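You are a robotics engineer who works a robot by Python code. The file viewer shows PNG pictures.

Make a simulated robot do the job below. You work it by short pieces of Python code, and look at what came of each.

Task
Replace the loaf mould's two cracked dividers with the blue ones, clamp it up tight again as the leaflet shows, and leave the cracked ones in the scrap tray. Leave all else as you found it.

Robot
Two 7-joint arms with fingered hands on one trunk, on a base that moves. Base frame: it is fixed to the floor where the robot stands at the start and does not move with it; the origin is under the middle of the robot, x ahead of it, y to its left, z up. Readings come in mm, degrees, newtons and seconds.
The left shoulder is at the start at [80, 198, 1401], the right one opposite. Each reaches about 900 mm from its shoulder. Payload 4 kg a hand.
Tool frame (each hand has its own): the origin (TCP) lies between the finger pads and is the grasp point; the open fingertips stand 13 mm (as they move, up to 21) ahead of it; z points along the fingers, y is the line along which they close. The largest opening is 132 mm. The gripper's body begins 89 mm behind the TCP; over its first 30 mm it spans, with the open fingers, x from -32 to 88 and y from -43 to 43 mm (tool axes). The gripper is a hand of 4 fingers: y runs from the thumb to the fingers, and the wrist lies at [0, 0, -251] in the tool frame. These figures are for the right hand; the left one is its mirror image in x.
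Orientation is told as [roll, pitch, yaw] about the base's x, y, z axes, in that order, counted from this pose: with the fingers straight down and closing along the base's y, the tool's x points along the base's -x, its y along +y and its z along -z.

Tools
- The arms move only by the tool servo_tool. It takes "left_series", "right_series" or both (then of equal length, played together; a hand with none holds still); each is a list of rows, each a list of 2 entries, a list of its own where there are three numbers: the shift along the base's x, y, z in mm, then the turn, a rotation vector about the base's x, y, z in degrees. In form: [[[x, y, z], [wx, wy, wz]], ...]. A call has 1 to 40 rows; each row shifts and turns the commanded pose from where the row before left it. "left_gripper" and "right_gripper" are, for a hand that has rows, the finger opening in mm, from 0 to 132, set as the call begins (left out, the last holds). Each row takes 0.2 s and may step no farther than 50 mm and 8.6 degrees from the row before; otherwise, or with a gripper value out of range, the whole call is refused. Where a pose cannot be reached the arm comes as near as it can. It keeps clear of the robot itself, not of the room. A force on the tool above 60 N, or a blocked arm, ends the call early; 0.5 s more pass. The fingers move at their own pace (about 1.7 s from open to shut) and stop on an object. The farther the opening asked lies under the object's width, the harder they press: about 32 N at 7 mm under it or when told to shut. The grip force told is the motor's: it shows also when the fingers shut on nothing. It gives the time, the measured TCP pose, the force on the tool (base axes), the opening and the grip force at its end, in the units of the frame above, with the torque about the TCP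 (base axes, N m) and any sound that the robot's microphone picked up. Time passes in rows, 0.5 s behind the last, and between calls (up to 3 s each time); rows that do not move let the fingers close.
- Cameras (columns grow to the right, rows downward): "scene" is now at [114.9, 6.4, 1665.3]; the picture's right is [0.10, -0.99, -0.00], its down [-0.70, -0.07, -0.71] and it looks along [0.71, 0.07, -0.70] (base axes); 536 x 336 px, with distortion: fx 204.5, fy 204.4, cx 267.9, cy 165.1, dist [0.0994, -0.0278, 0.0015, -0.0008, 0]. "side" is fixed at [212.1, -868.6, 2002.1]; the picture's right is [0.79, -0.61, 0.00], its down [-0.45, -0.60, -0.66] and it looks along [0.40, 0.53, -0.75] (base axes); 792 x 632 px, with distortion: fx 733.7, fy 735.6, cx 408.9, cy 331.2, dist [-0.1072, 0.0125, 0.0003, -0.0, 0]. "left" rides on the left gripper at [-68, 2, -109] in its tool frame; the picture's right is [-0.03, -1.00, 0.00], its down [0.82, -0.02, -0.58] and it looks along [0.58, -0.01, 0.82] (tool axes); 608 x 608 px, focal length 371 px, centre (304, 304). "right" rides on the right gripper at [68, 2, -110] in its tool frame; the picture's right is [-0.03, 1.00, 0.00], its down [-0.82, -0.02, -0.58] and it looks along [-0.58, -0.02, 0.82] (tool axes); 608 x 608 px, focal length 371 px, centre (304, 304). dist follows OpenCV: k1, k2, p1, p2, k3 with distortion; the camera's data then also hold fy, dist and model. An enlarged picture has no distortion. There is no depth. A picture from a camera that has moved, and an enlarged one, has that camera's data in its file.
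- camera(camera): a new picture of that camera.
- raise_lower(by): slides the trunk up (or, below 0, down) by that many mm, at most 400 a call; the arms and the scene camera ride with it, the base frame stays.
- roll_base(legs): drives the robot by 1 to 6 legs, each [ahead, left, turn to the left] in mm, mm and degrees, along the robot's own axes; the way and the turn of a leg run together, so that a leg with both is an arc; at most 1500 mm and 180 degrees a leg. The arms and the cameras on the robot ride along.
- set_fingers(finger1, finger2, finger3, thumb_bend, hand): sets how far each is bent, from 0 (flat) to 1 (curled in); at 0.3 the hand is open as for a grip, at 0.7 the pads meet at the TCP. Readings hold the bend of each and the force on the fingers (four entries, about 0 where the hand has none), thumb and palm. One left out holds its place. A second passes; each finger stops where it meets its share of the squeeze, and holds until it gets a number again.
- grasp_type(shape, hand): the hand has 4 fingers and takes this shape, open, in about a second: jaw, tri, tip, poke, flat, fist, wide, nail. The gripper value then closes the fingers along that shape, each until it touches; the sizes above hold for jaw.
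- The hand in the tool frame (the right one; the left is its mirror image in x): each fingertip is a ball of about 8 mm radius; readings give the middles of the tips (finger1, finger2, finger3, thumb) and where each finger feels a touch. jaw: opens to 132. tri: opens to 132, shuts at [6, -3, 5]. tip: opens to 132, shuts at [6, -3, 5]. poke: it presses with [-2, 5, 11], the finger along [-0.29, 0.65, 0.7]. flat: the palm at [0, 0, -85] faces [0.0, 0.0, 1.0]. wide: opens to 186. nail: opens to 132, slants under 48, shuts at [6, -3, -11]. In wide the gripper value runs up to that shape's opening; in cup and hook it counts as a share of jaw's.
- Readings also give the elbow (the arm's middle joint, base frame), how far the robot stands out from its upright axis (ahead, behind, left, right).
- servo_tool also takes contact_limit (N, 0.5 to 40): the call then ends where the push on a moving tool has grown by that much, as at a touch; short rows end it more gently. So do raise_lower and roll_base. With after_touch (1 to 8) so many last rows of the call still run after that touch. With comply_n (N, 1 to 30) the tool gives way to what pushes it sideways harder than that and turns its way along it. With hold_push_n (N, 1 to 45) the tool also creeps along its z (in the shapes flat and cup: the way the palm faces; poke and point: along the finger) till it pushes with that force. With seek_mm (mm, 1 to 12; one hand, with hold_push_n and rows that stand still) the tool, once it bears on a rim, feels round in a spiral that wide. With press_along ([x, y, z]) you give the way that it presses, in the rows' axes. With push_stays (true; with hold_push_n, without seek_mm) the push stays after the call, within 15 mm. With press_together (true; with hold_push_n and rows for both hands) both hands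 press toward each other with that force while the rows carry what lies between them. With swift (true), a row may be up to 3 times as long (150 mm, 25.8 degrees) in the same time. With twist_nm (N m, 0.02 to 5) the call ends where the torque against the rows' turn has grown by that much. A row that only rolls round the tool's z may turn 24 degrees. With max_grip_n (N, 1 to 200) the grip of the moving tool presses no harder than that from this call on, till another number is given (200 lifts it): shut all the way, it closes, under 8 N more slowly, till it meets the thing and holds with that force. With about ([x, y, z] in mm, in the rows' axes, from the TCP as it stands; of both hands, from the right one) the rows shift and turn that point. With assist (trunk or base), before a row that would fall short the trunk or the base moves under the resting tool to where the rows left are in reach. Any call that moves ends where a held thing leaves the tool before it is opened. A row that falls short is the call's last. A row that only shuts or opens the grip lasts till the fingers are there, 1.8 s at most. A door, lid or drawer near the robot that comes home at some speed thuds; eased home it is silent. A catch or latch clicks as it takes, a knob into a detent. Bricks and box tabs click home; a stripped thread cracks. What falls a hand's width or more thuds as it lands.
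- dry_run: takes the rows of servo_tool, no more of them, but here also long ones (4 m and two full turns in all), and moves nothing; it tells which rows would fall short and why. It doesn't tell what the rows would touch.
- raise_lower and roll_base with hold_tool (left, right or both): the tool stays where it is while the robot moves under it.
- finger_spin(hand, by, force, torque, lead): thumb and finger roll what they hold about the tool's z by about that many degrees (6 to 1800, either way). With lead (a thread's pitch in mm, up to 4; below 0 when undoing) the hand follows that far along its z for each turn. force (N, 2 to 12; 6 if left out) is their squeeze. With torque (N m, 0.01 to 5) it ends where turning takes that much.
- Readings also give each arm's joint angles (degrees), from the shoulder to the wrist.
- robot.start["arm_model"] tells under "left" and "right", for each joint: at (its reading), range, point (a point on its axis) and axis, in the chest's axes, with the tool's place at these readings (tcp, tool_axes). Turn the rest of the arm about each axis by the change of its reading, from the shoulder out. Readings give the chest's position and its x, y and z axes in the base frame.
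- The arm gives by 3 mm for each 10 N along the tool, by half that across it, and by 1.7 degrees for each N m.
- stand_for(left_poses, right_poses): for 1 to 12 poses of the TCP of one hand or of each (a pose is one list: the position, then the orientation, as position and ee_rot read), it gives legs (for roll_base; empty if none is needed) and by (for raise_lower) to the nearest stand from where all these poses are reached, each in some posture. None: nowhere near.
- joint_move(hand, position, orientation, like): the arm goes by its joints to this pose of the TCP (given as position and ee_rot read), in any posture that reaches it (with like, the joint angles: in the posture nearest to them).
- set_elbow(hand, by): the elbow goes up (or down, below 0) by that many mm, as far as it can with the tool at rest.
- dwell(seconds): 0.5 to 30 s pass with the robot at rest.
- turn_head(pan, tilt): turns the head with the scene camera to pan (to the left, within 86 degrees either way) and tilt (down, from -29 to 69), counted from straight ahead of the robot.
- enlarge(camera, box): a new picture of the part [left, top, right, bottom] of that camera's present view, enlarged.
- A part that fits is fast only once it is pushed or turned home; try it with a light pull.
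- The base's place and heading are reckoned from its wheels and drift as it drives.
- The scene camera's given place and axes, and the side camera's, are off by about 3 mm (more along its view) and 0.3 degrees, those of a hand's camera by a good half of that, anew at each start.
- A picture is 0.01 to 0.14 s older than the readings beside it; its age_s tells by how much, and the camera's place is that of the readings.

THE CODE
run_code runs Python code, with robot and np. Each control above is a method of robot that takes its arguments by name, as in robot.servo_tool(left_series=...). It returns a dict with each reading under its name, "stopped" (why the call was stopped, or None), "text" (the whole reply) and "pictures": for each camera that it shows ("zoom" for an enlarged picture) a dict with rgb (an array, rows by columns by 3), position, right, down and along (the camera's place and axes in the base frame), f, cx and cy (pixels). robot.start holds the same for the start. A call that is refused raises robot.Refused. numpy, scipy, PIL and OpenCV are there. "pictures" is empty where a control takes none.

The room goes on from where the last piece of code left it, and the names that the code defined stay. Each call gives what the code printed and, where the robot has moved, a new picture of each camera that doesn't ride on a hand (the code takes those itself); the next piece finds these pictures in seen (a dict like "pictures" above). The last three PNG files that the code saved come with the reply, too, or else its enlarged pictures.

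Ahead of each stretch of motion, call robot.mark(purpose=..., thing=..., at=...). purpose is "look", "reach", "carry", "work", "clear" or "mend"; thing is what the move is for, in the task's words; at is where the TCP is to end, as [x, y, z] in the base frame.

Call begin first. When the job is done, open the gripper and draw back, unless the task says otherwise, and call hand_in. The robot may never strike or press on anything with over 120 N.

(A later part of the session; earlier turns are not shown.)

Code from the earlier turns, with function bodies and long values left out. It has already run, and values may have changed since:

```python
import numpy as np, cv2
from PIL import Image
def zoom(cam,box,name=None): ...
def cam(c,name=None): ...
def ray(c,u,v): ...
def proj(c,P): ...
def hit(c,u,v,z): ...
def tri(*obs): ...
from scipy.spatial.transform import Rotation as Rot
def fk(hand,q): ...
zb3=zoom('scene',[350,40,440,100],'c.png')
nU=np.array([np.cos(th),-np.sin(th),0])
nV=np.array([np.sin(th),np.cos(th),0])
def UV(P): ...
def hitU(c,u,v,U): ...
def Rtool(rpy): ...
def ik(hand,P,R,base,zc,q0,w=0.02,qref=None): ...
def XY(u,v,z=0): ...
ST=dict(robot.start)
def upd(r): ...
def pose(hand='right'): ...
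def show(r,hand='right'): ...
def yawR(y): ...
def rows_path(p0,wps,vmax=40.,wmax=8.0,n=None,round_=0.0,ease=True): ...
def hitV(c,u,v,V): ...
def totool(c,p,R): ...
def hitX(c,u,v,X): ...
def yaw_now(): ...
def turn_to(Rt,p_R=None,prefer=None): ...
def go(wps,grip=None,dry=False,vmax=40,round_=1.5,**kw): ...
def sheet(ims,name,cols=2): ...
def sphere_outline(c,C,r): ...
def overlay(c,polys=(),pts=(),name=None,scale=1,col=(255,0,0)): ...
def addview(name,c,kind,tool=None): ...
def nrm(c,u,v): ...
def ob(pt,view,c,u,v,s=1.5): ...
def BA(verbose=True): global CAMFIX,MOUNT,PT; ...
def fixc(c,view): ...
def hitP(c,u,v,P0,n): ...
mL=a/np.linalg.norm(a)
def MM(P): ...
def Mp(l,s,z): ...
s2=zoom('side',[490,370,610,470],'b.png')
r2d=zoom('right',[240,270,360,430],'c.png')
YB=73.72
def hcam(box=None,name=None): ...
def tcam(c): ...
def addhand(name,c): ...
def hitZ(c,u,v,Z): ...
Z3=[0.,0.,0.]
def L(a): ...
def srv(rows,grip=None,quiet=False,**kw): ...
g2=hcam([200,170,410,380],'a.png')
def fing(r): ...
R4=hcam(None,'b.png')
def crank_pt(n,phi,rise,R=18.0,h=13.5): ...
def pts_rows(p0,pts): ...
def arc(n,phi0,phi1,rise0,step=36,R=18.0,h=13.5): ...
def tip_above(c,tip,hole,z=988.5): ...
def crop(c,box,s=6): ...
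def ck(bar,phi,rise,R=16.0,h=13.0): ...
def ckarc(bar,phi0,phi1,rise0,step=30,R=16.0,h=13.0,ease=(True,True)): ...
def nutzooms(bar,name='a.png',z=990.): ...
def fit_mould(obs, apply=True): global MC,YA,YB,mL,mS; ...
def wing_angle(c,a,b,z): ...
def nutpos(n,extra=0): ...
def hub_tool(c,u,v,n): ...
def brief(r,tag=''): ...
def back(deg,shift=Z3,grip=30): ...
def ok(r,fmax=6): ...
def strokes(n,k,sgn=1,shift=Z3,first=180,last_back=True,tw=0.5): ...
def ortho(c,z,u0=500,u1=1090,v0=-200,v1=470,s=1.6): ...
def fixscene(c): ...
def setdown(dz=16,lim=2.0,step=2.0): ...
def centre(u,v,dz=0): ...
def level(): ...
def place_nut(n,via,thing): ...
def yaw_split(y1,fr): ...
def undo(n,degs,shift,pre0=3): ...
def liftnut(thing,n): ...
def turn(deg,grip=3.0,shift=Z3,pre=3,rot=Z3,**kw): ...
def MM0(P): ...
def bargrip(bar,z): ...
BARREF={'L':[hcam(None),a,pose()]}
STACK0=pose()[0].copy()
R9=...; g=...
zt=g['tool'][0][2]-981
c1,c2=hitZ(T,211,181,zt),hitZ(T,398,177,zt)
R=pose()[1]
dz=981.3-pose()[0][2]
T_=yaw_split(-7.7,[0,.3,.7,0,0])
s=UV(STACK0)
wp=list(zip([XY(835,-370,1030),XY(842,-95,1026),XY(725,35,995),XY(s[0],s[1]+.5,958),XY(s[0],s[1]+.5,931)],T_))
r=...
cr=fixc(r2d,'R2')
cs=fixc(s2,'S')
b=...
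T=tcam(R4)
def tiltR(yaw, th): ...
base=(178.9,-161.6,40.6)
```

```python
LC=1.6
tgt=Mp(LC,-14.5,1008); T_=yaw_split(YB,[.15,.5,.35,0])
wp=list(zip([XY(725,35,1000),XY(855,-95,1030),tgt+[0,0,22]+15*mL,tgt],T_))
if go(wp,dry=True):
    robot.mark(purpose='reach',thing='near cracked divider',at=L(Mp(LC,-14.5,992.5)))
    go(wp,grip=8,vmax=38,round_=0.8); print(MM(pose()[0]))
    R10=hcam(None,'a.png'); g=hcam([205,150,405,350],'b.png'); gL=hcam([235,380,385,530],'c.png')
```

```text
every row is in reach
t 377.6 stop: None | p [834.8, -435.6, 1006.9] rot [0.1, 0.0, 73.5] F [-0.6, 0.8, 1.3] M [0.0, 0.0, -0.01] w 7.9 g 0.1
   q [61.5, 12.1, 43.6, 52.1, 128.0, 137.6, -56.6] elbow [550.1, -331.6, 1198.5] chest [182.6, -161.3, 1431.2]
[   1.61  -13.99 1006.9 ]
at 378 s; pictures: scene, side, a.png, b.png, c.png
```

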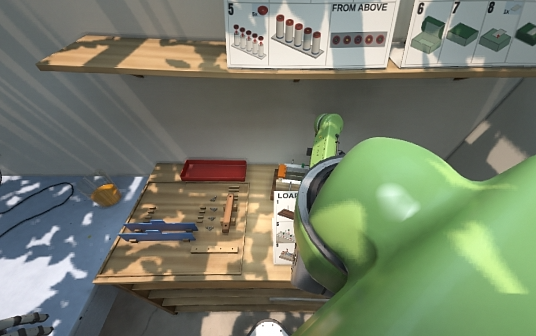

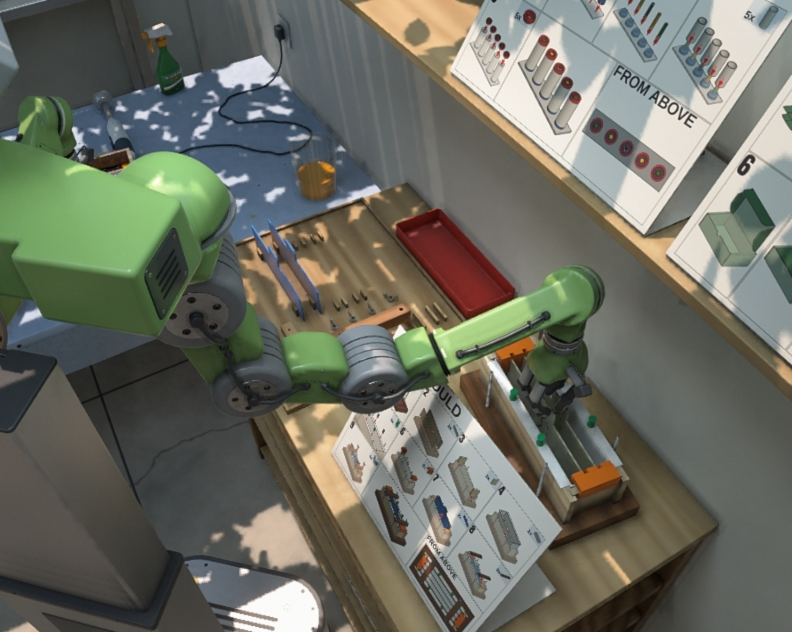

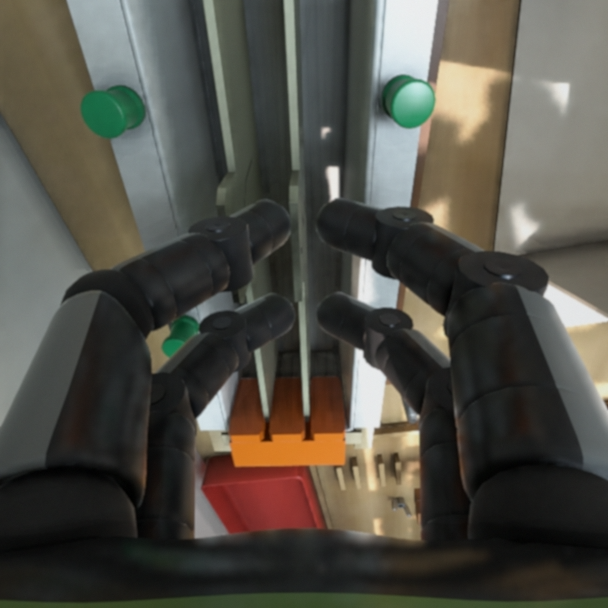

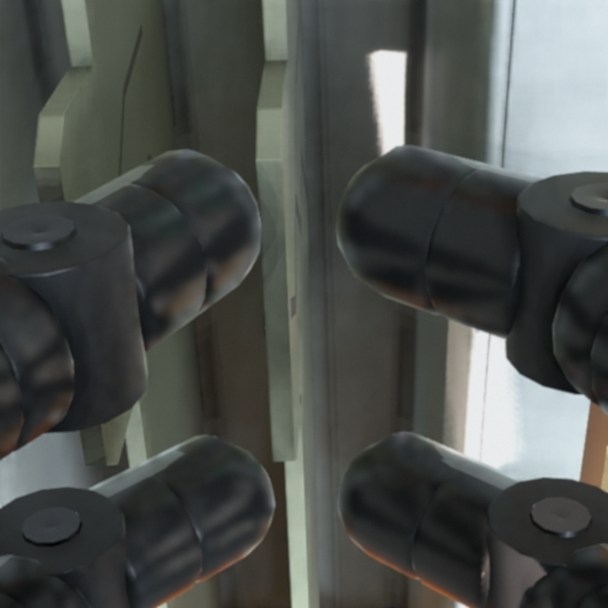

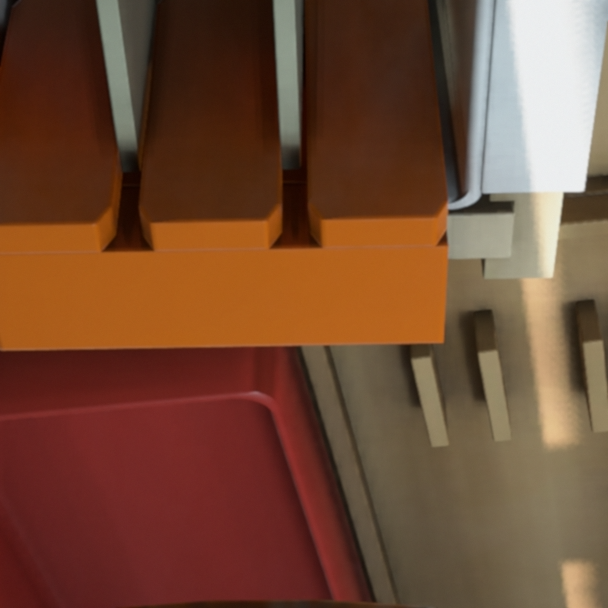

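```python
T=tcam(g); p,R=g['tool']; zt=p[2]-991.5
a,b=hitZ(T,269,159,zt),hitZ(T,284,460,zt); print('tab top',a,b)
print('root',hitZ(T,276,61,p[2]-967))
TL=tcam(gL); zo=p[2]-979.8
print('slot near top',hitZ(TL,271,246,zo),hitZ(TL,320,246,zo),'slot far top',hitZ(TL,103,249,zo),hitZ(TL,153,249,zo),'body corners',hitZ(TL,447,245,zo),hitZ(TL,444,342,zo))
print('divider end',hitZ(TL,291,170,p[2]-967),hitZ(TL,128,171,p[2]-967),'slot walls',hitZ(TL,281,205,p[2]-975),hitZ(TL,308,204,p[2]-975))
T10=tcam(R10); print('near divider at top of picture',hitZ(T10,290,2,p[2]-967),'far',hitZ(T10,211,2,p[2]-967),'pins',hitZ(T10,412,103,p[2]-986),hitZ(T10,104,114,p[2]-986))
print(ST['right_fingertips'])
```

```text
tab top [21.49 -3.18 15.4 ] [-19.59  -2.91  15.4 ]
root [25.39 -2.76 39.9 ]
slot near top [-130.16   -4.81   27.1 ] [-130.31    2.47   27.1 ] slot far top [-130.36  -29.85   27.1 ] [-130.52  -22.4    27.1 ] body corners [-130.47   21.32   27.1 ] [-155.94   21.83   27.1 ]
divider end [-129.32   -1.77   39.9 ] [-129.02  -27.09   39.9 ] slot walls [-126.99   -3.25   31.9 ] [-126.83    0.8    31.9 ]
near divider at top of picture [76.06 -2.6  39.9 ] far [ 76.69 -27.01  39.9 ] pins [49.8 34.2 20.9] [ 49.17 -61.27  20.9 ]
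[[17.8, 12.8, 4.3], [-17.5, 12.3, 5.6], [-17.9, -12.6, 6.1], [18.1, -11.6, 4.5]]
at 378 s; pictures: none, as the robot has not moved
```

```python
R=pose()[1]; dz=992.3-pose()[0][2]
r=srv([(R@np.array([1.3,-1.3,0])+[0,0,-1],level()+[0,0,.25])]+[((0,0,(dz+1)/4),Z3)]*4,contact_limit=3,quiet=True); brief(r)
a=hcam([205,150,405,350])
r=srv([(Z3,Z3),(R@np.array([0,-1.7,0]),Z3),(Z3,Z3),(Z3,Z3)],grip=0,max_grip_n=16,quiet=True); brief(r); fing(r); print(r['right_mean force'])
b=hcam([205,150,405,350]); sheet([a['rgb'],b['rgb']],'a.png')
DREF={'N':dict(pose=pose(),full=hcam(None),mid=b,end=hcam([235,380,385,530]))}
sz=zoom('side',[505,375,595,445],'b.png')
```

```text
t 379.0 stop None [  0.51 -12.74 994.  ] yaw 74.0 F [-0.2, -0.6, 0.7] Mz 0.0 w 7.9 ff [0.0, 0.0, 0.3, 0.0] y [12.8, 12.3, -11.3, -11.6] []
 t 380.2 stop None [ -0.63 -11.27 991.2 ] yaw 74.0 F [-0.6, -0.4, 0.8] Mz -0.01 w 0.0 ff [13.7, 14.7, 14.4, 13.8] y [7.1, 7.5, -5.7, -6.2] []
   ff [13.7, 14.7, 14.4, 0.0, 13.8, 0.0] tips [[17.7, 7.1, 4.0], [-18.1, 7.5, 5.2], [-18.1, -5.7, 4.6], [18.3, -6.2, 4.4]] touch [[17.1, 1.8, 3.5], [-18.2, 2.0, 5.6], [-18.7, -1.0, 4.7], [18.1, -1.1, 3.4]] []
[0.04, 0.01, 0.07]
at 380 s; pictures: scene, side, a.png, b.png
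```

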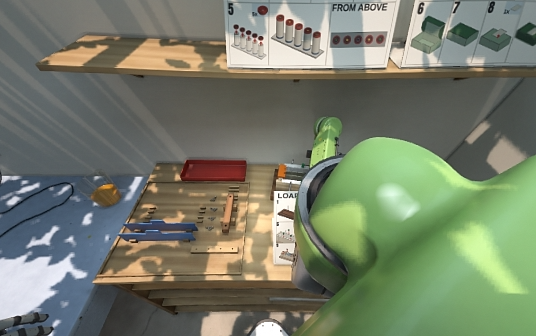

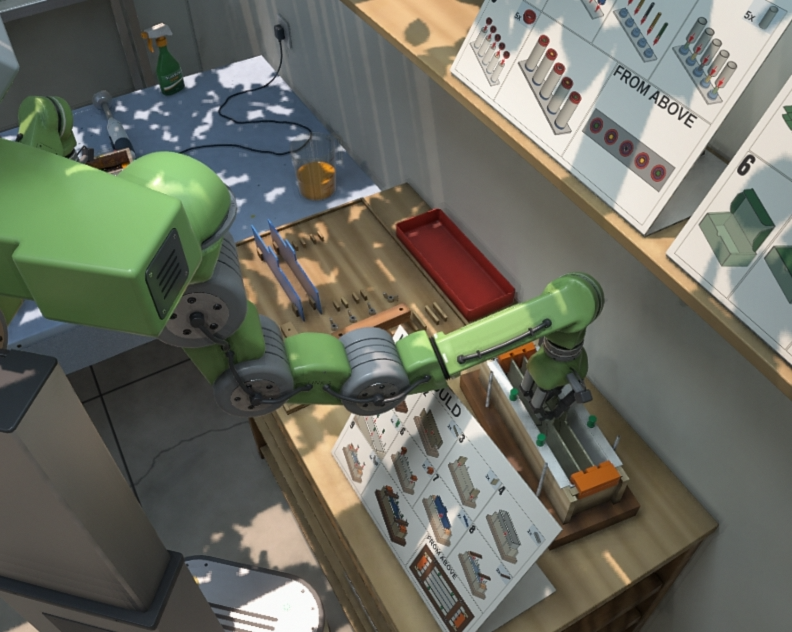

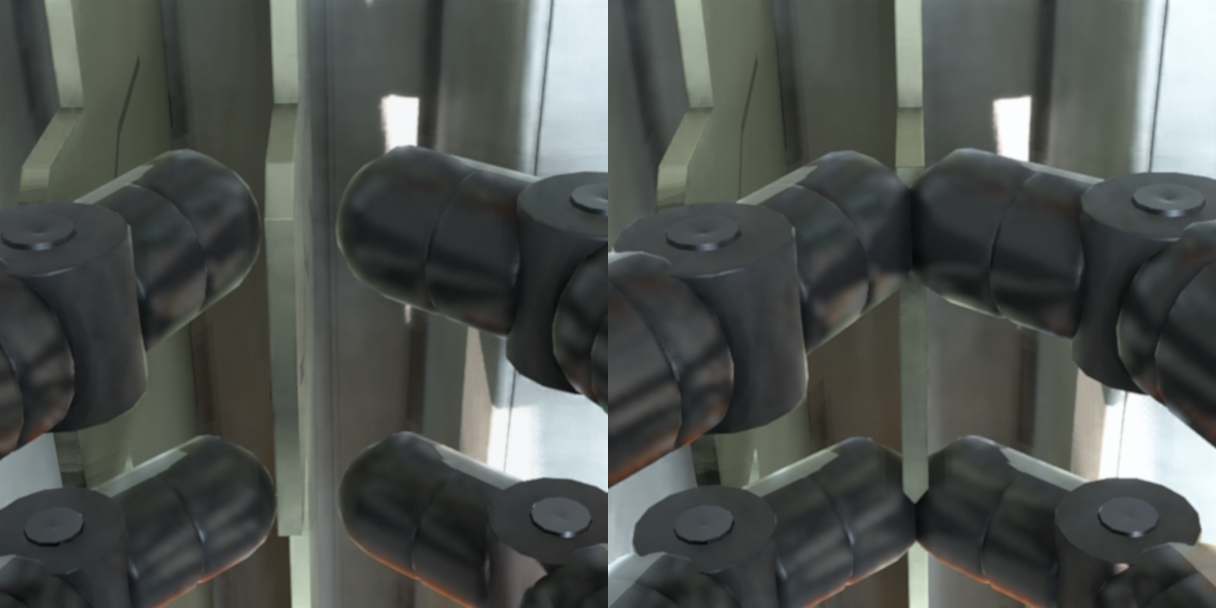

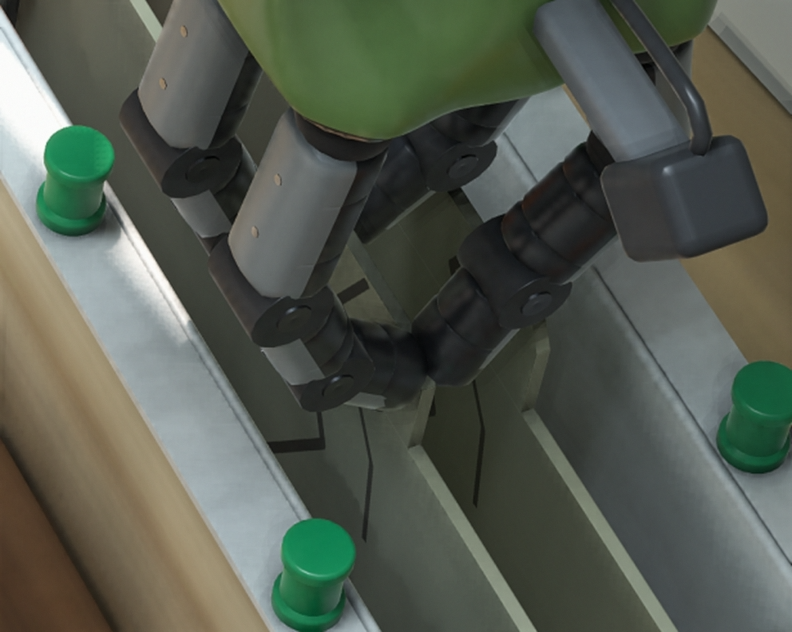

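```python
T=tcam(a)
for z in (0,1.5,3): print(z,hitZ(T,281,219,z),hitZ(T,290,535,z))
robot.mark(purpose='carry',thing='near cracked divider',at=L(XY(978,158,922)))
r=srv([((0,0,d),Z3) for d in (2,3,5,5,5,5,5)],contact_limit=6,quiet=True); brief(r)
b=hcam([205,150,405,350]); f1=hcam(None); sheet([DREF['N']['mid']['rgb'],b['rgb'],DREF['N']['full']['rgb'],f1['rgb']],'a.png')
sz=zoom('side',[470,310,650,530],'b.png')
```

```text
0 [20.84 -1.6   0.  ] [-20.02  -1.96   0.  ]
1.5 [20.21 -1.64  1.5 ] [-21.22  -2.01   1.5 ]
3 [19.58 -1.69  3.  ] [-22.42  -2.07   3.  ]
 t 382.0 stop None [   0.08  -10.64 1022.6 ] yaw 74.0 F [-0.4, -1.0, -1.0] Mz 0.01 w 0.0 ff [13.8, 14.7, 14.7, 13.9] y [7.1, 7.5, -5.7, -6.2] []
at 382 s; pictures: scene, side, a.png, b.png
```

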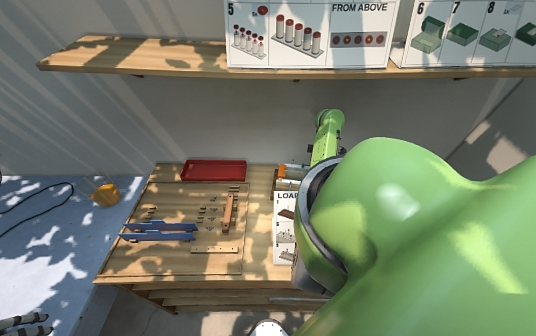

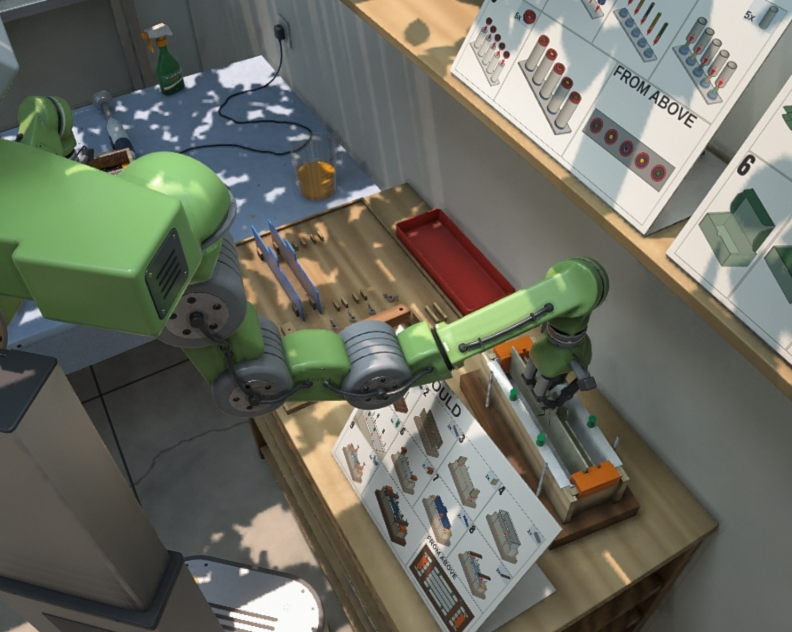

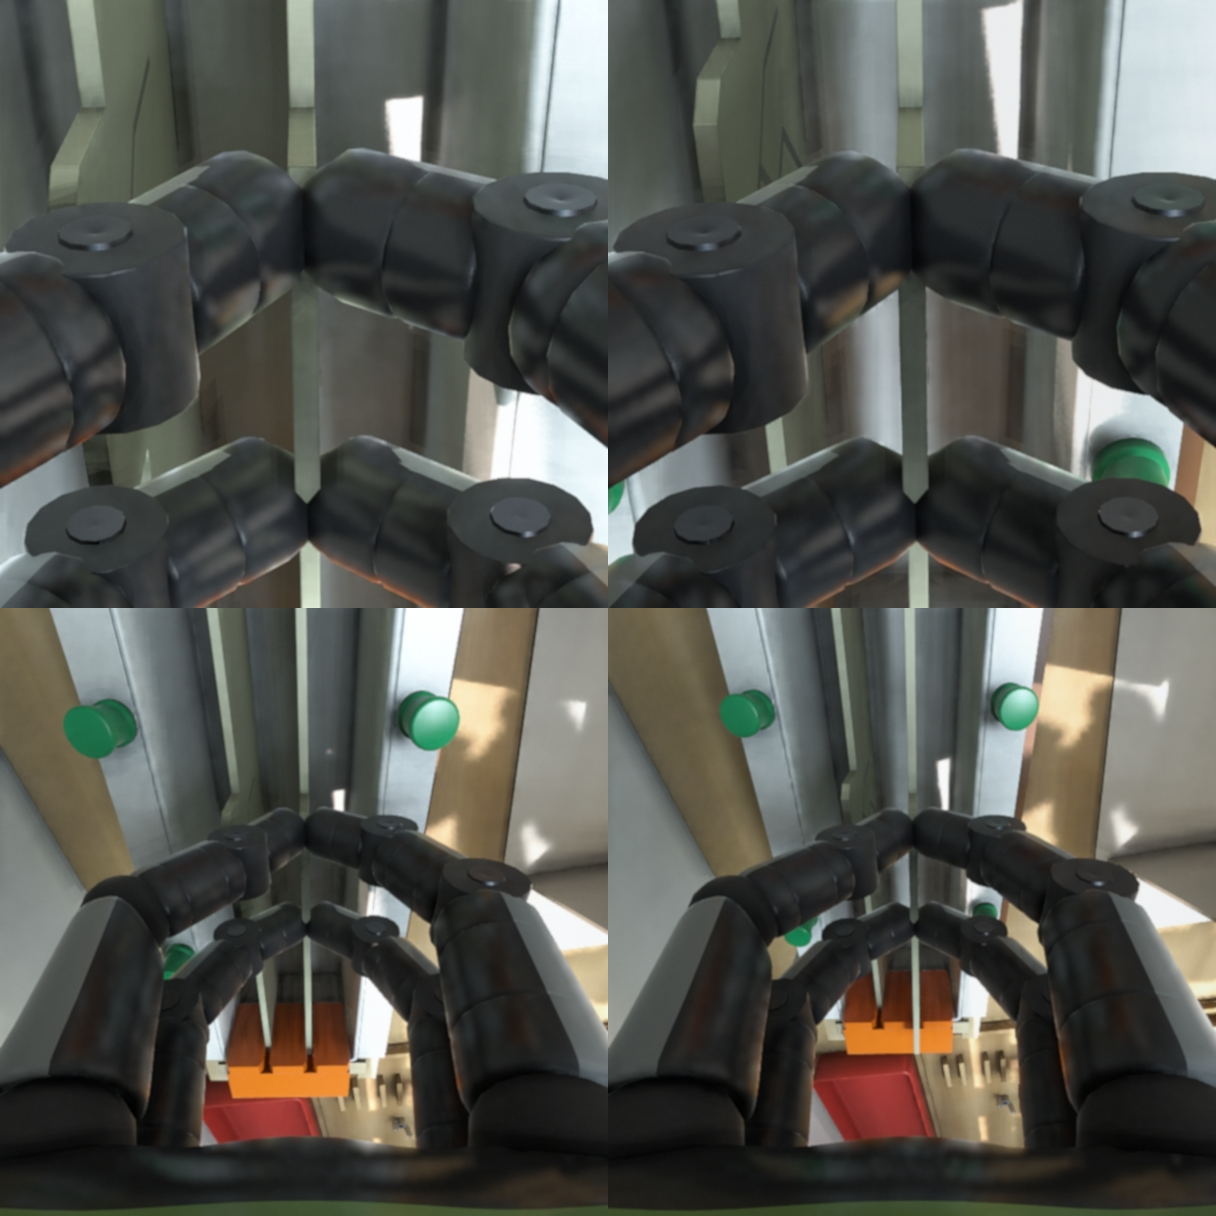

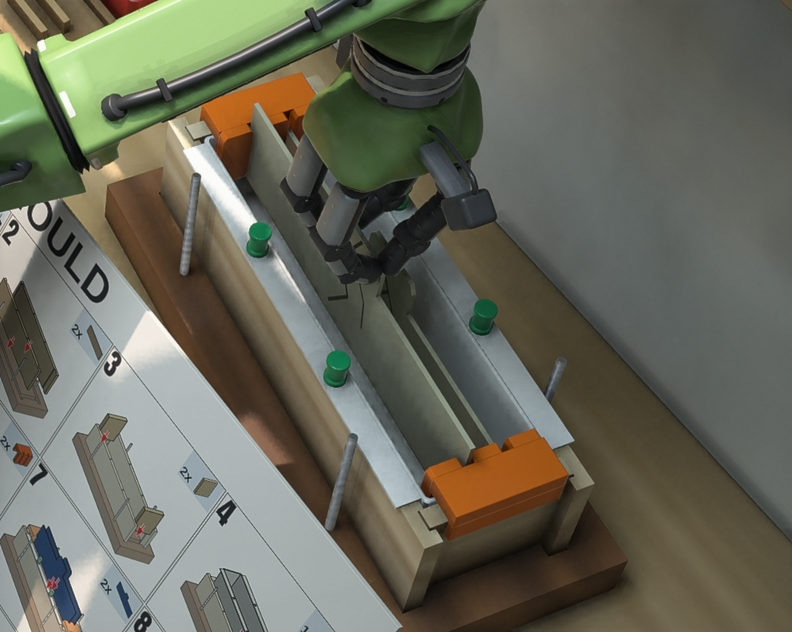

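```python
r=srv([((0,0,d),Z3) for d in (5,9,11,11,11,9,5)],quiet=True); brief(r); print(r['right_elbow'],r['chest position'],r['right_joint angles'])
def refpics():
    d=dict(pose=pose(),full=hcam(None),end=hcam([235,330,385,480]),top=hcam([205,0,405,200]))
    d['sR']=zoom('side',[550,425,640,500]); d['sL']=zoom('side',[485,300,575,375]); d['sAll']=zoom('side',[450,230,680,530])
    c=cam('scene'); u,v=proj(fixscene(c),Mp(130,0,985)); d['hL']=zoom('scene',[u-30,v-22,u+30,v+16])
    return d
DN=refpics()
sheet([DN['full']['rgb'],DN['end']['rgb']],'a.png'); sheet([DN['sR']['rgb'],DN['sAll']['rgb']],'b.png'); Image.fromarray(DN['hL']['rgb']).resize((1072,664),Image.BICUBIC).save('c.png')
```

```text
t 383.9 stop None [  -0.82  -11.21 1083.8 ] yaw 74.0 F [0.6, -0.5, -0.4] Mz 0.0 w 0.0 ff [13.8, 14.7, 14.6, 13.9] y [7.1, 7.5, -5.7, -6.2] []
[560.3, -337.0, 1243.4] [182.9, -161.5, 1431.2] [61.6, 12.3, 58.2, 43.8, 116.8, 151.8, -68.4]
at 384 s; pictures: scene, side, a.png, b.png, c.png
```

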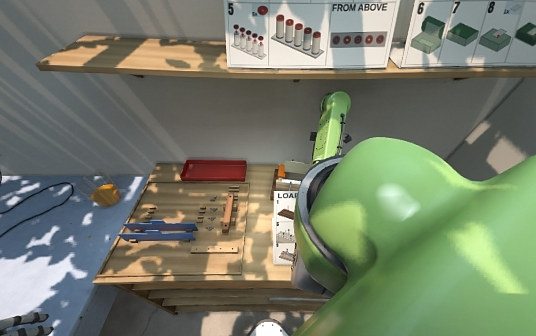

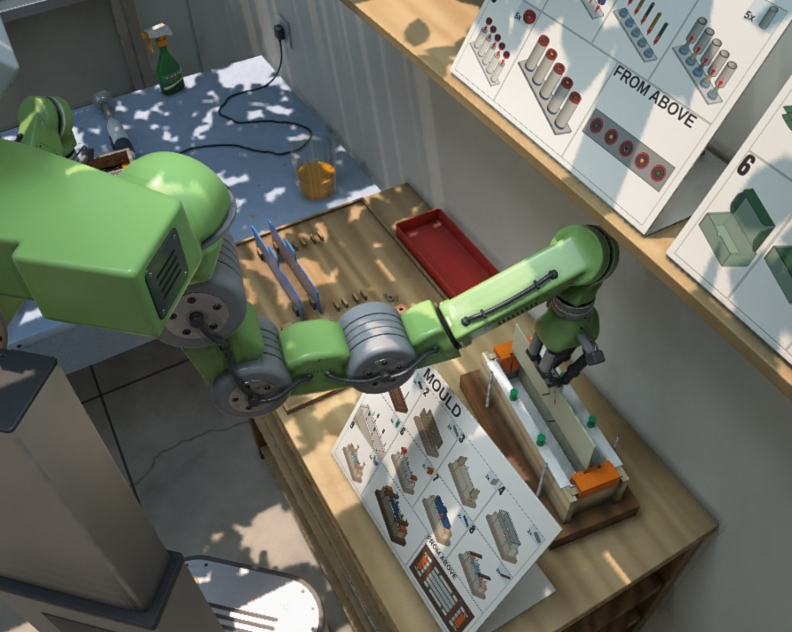

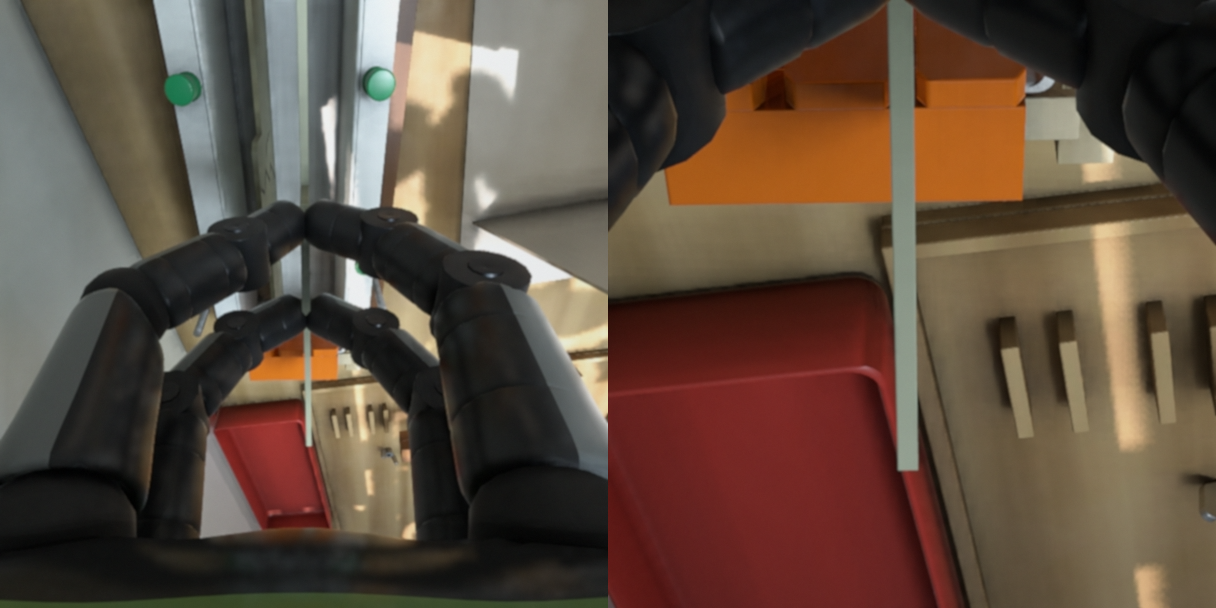

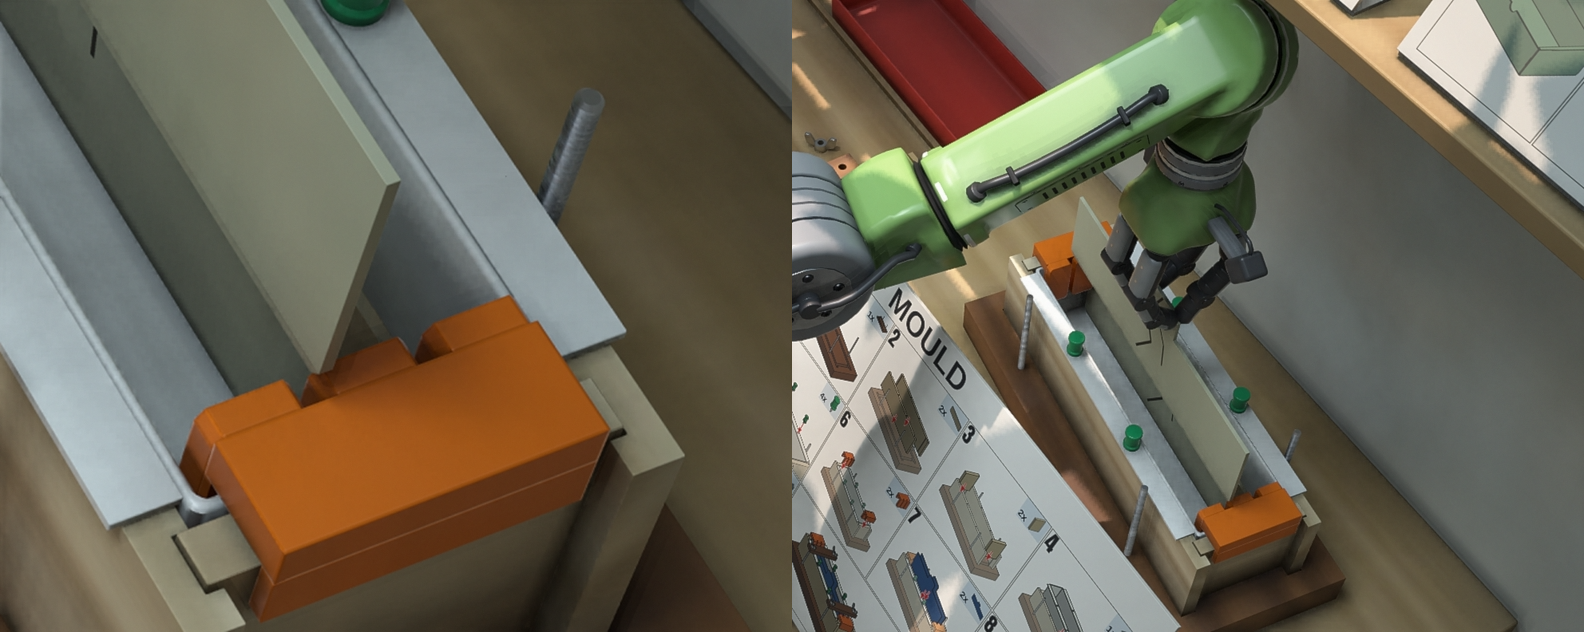

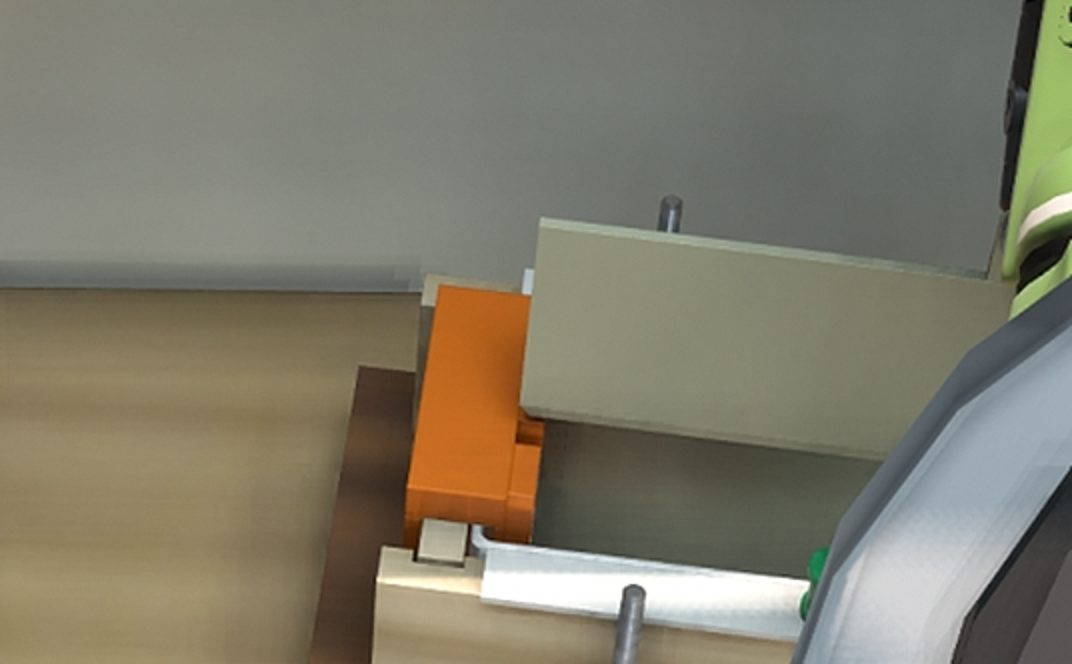

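```python
def wps_from(poses):
    R=pose()[1]; out=[]
    for P,Rt in poses:
        out.append((np.array(P,float),np.degrees(Rot.from_matrix(Rt@R.T).as_rotvec()))); R=Rt
    return out
def tray_path(u0=880,v0=-305,zend=930):
    return wps_from([(XY(u0,v0,1097),yawR(YB+1)),(XY(862,-180,1098),tiltR(78,4)),(XY(870,-20,1085),tiltR(82.4,16)),(XY(925,120,1015),tiltR(82.4,38)),(XY(970,157,962),tiltR(82.4,50)),(XY(973,158,zend),tiltR(82.4,50))])
wp=tray_path()
if go(wp,dry=True,vmax=32):
    go(wp,vmax=32,round_=0.8); print(UV(pose()[0]),ST['right_finger forces'])
    a=hcam(None,'a.png'); sz=zoom('side',[380,190,530,330],'b.png'); hz=zoom('scene',[170,145,270,210],'c.png')
```

```text
every row is in reach
t 389.2 stop: None | p [986.4, 30.0, 930.5] rot [-50.1, 0.0, 82.5] F [1.4, 0.7, -0.5] M [-0.01, 0.03, -0.03] w 0.0 g 15.5
   q [4.2, 37.5, -0.1, 42.5, 119.9, 57.0, 49.7] elbow [554.7, -121.9, 1180.4] chest [183.3, -157.7, 1427.4]
[973.77 160.19 930.5 ] [14.0, 14.7, 14.3, 0.1, 13.8, 0.1]
at 389 s; pictures: scene, side, a.png, b.png, c.png
```

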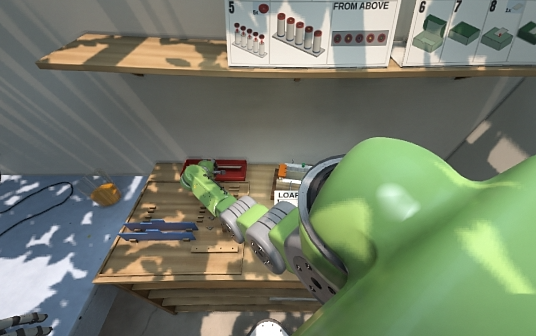

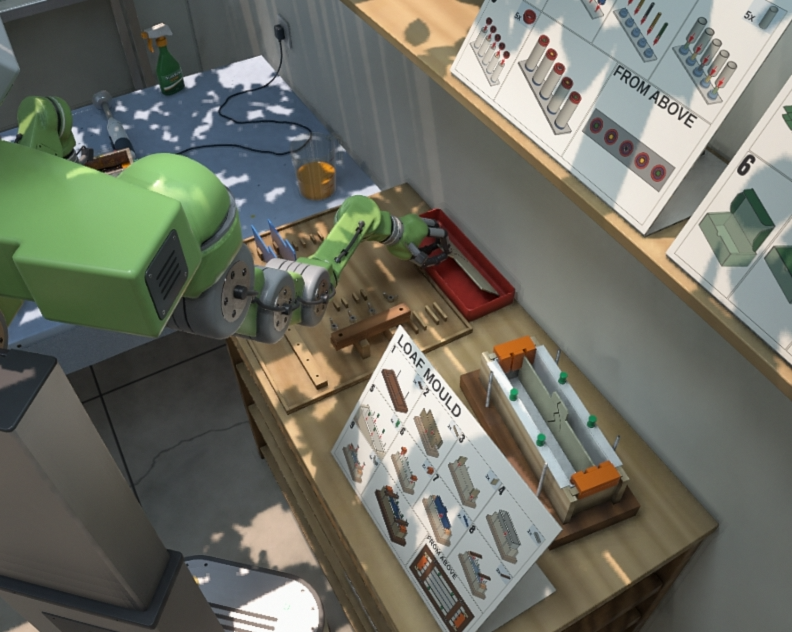

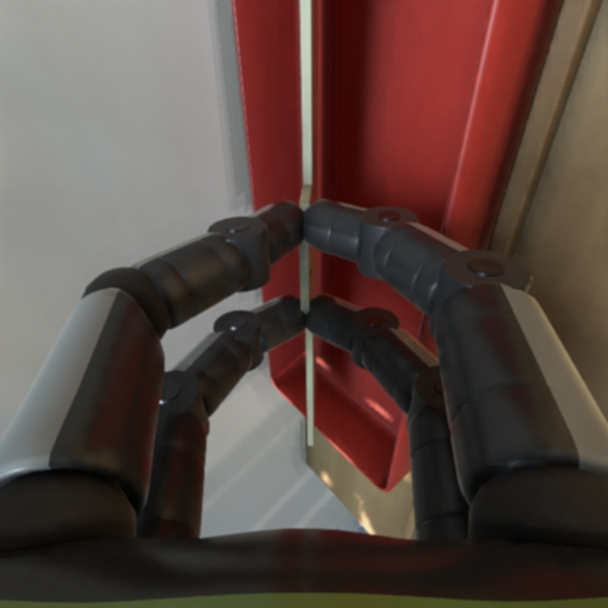

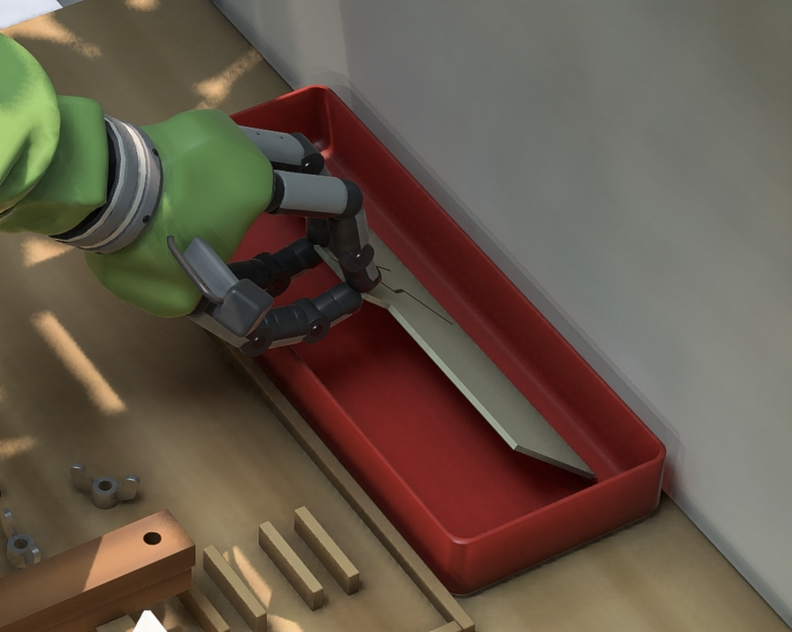

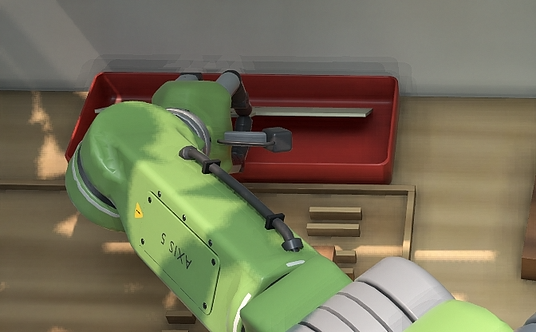

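```python
r=srv([(np.array([0,0,-2.6])+1.0*nU,Z3)]*5,contact_limit=2.5,quiet=True); brief(r); print(UV(pose()[0]))
a=zoom('side',[380,190,530,330])
robot.mark(purpose='clear',thing='near cracked divider',at=L(pose()[0]-40*pose()[1][:,2]))
zt=pose()[1][:,2]
r=srv([(Z3,Z3),(Z3,Z3),(-3*zt,Z3),(-6*zt,Z3),(-12*zt,Z3),(-19*zt,Z3)],grip=14,quiet=True); brief(r); print([l for l in r['text'].split('\n') if not l.startswith(('left','right'))])
b=zoom('side',[380,190,530,330]); sheet([a['rgb'],b['rgb']],'a.png'); hcam(None,'b.png')
```

```text
t 390.7 stop None [490.85   8.2  917.2 ] yaw 82.6 F [-0.3, -0.3, 0.1] Mz -0.02 w 0.0 ff [14.0, 14.7, 13.9, 14.7] y [7.1, 7.1, -5.7, -6.2] []
[978.72 159.34 917.2 ]
 t 393.4 stop None [486.27 -22.95 942.8 ] yaw 82.4 F [-0.7, 0.8, -0.4] Mz 0.02 w 14.5 ff [0.0, 0.1, 0.0, 0.0] y [15.5, 15.7, -14.9, -13.9] []
['clock: 393.4', 'trunk travel left (down, up): [-837.0, 3.0]', 'robot x, y, heading: [178.9, -161.6, 40.6]', 'stands out: [756.0, 275.0, 385.0, 395.0]', 'chest position: [183.0, -157.7, 1427.4]', 'chest axes: [[0.7603, 0.6496, -0.0029], [-0.6496, 0.7603, -0.0001], [0.0021, 0.002, 1.0]]', 'head pan, tilt: [-48.1, 48.0]']
at 393 s; pictures: scene, side, a.png, b.png
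```

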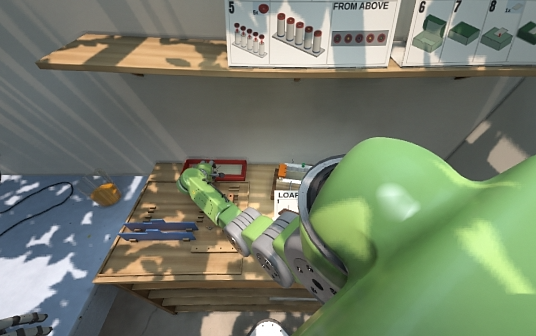

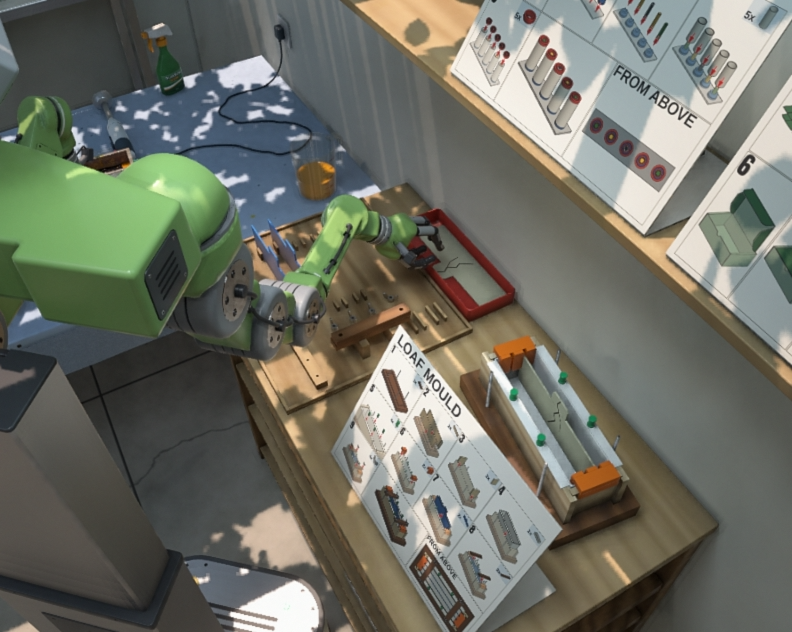

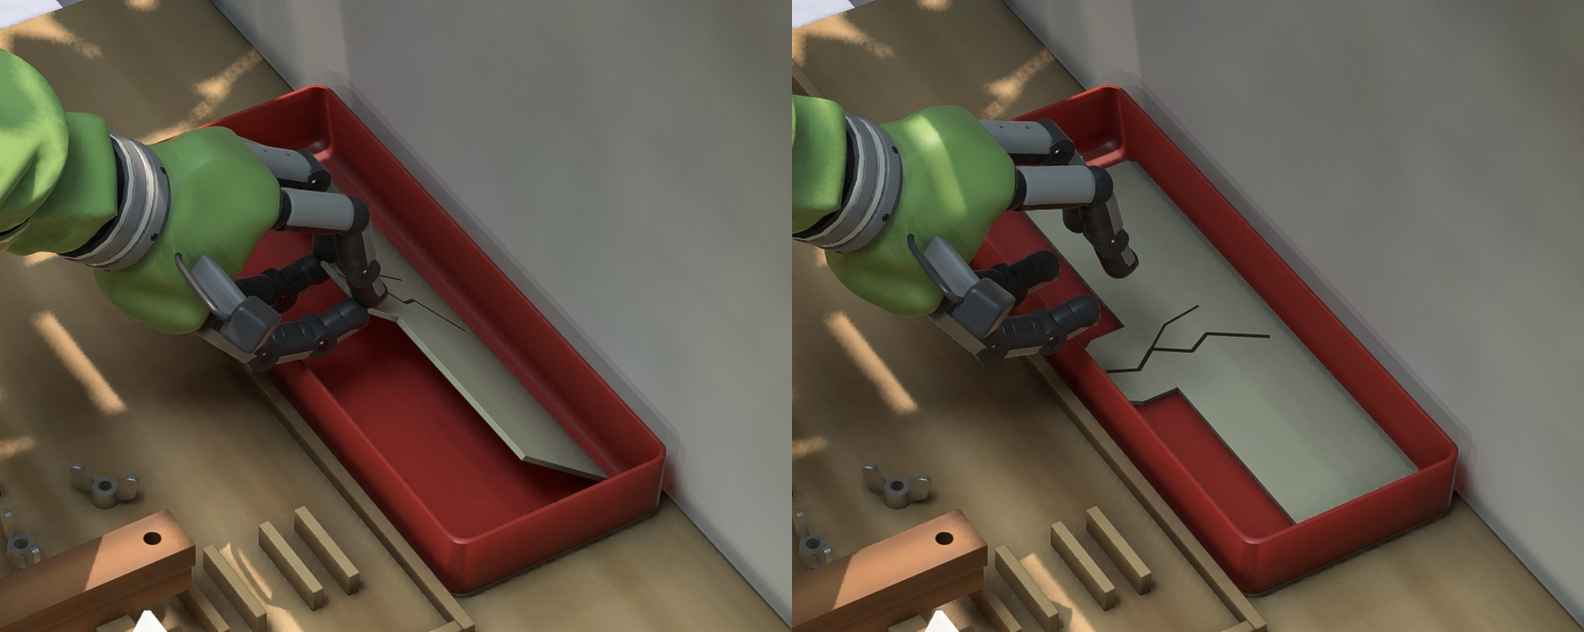

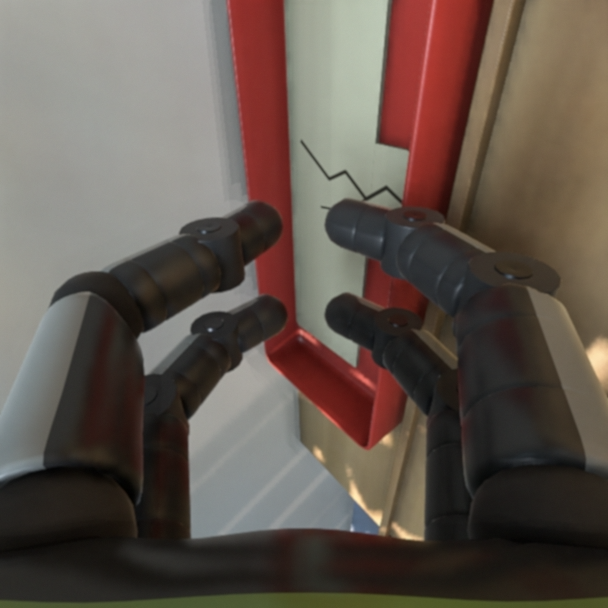

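```python
wp=wps_from([(XY(860,215,1000),tiltR(82.4,28)),(XY(715,295,1000),tiltR(82.4,3)),(XY(689,306,985),yawR(82.4)),(XY(689,306,970),yawR(82.4))])
if go(wp,dry=True):
    robot.mark(purpose='reach',thing='first blue divider',at=L(XY(689,306,954)))
    go(wp,grip=14,vmax=38,round_=0.8); print(UV(pose()[0]))
    R11=hcam(None,'a.png'); g=hcam([205,150,405,350],'b.png'); gL=hcam([235,340,385,490]); sz=zoom('side',[230,205,362,335],'c.png')
```

```text
every row is in reach
t 396.1 stop: None | p [724.4, 213.4, 971.9] rot [-0.2, 0.0, 82.4] F [0.2, 0.1, 0.2] M [0.02, 0.02, 0.01] w 14.5 g 0.1
   q [-12.6, 46.4, 8.7, 39.3, 141.5, 115.6, 22.2] elbow [536.5, -32.8, 1235.3] chest [182.0, -157.0, 1418.9]
[689.81 307.33 971.9 ]
at 396 s; pictures: scene, side, a.png, b.png, c.png
```

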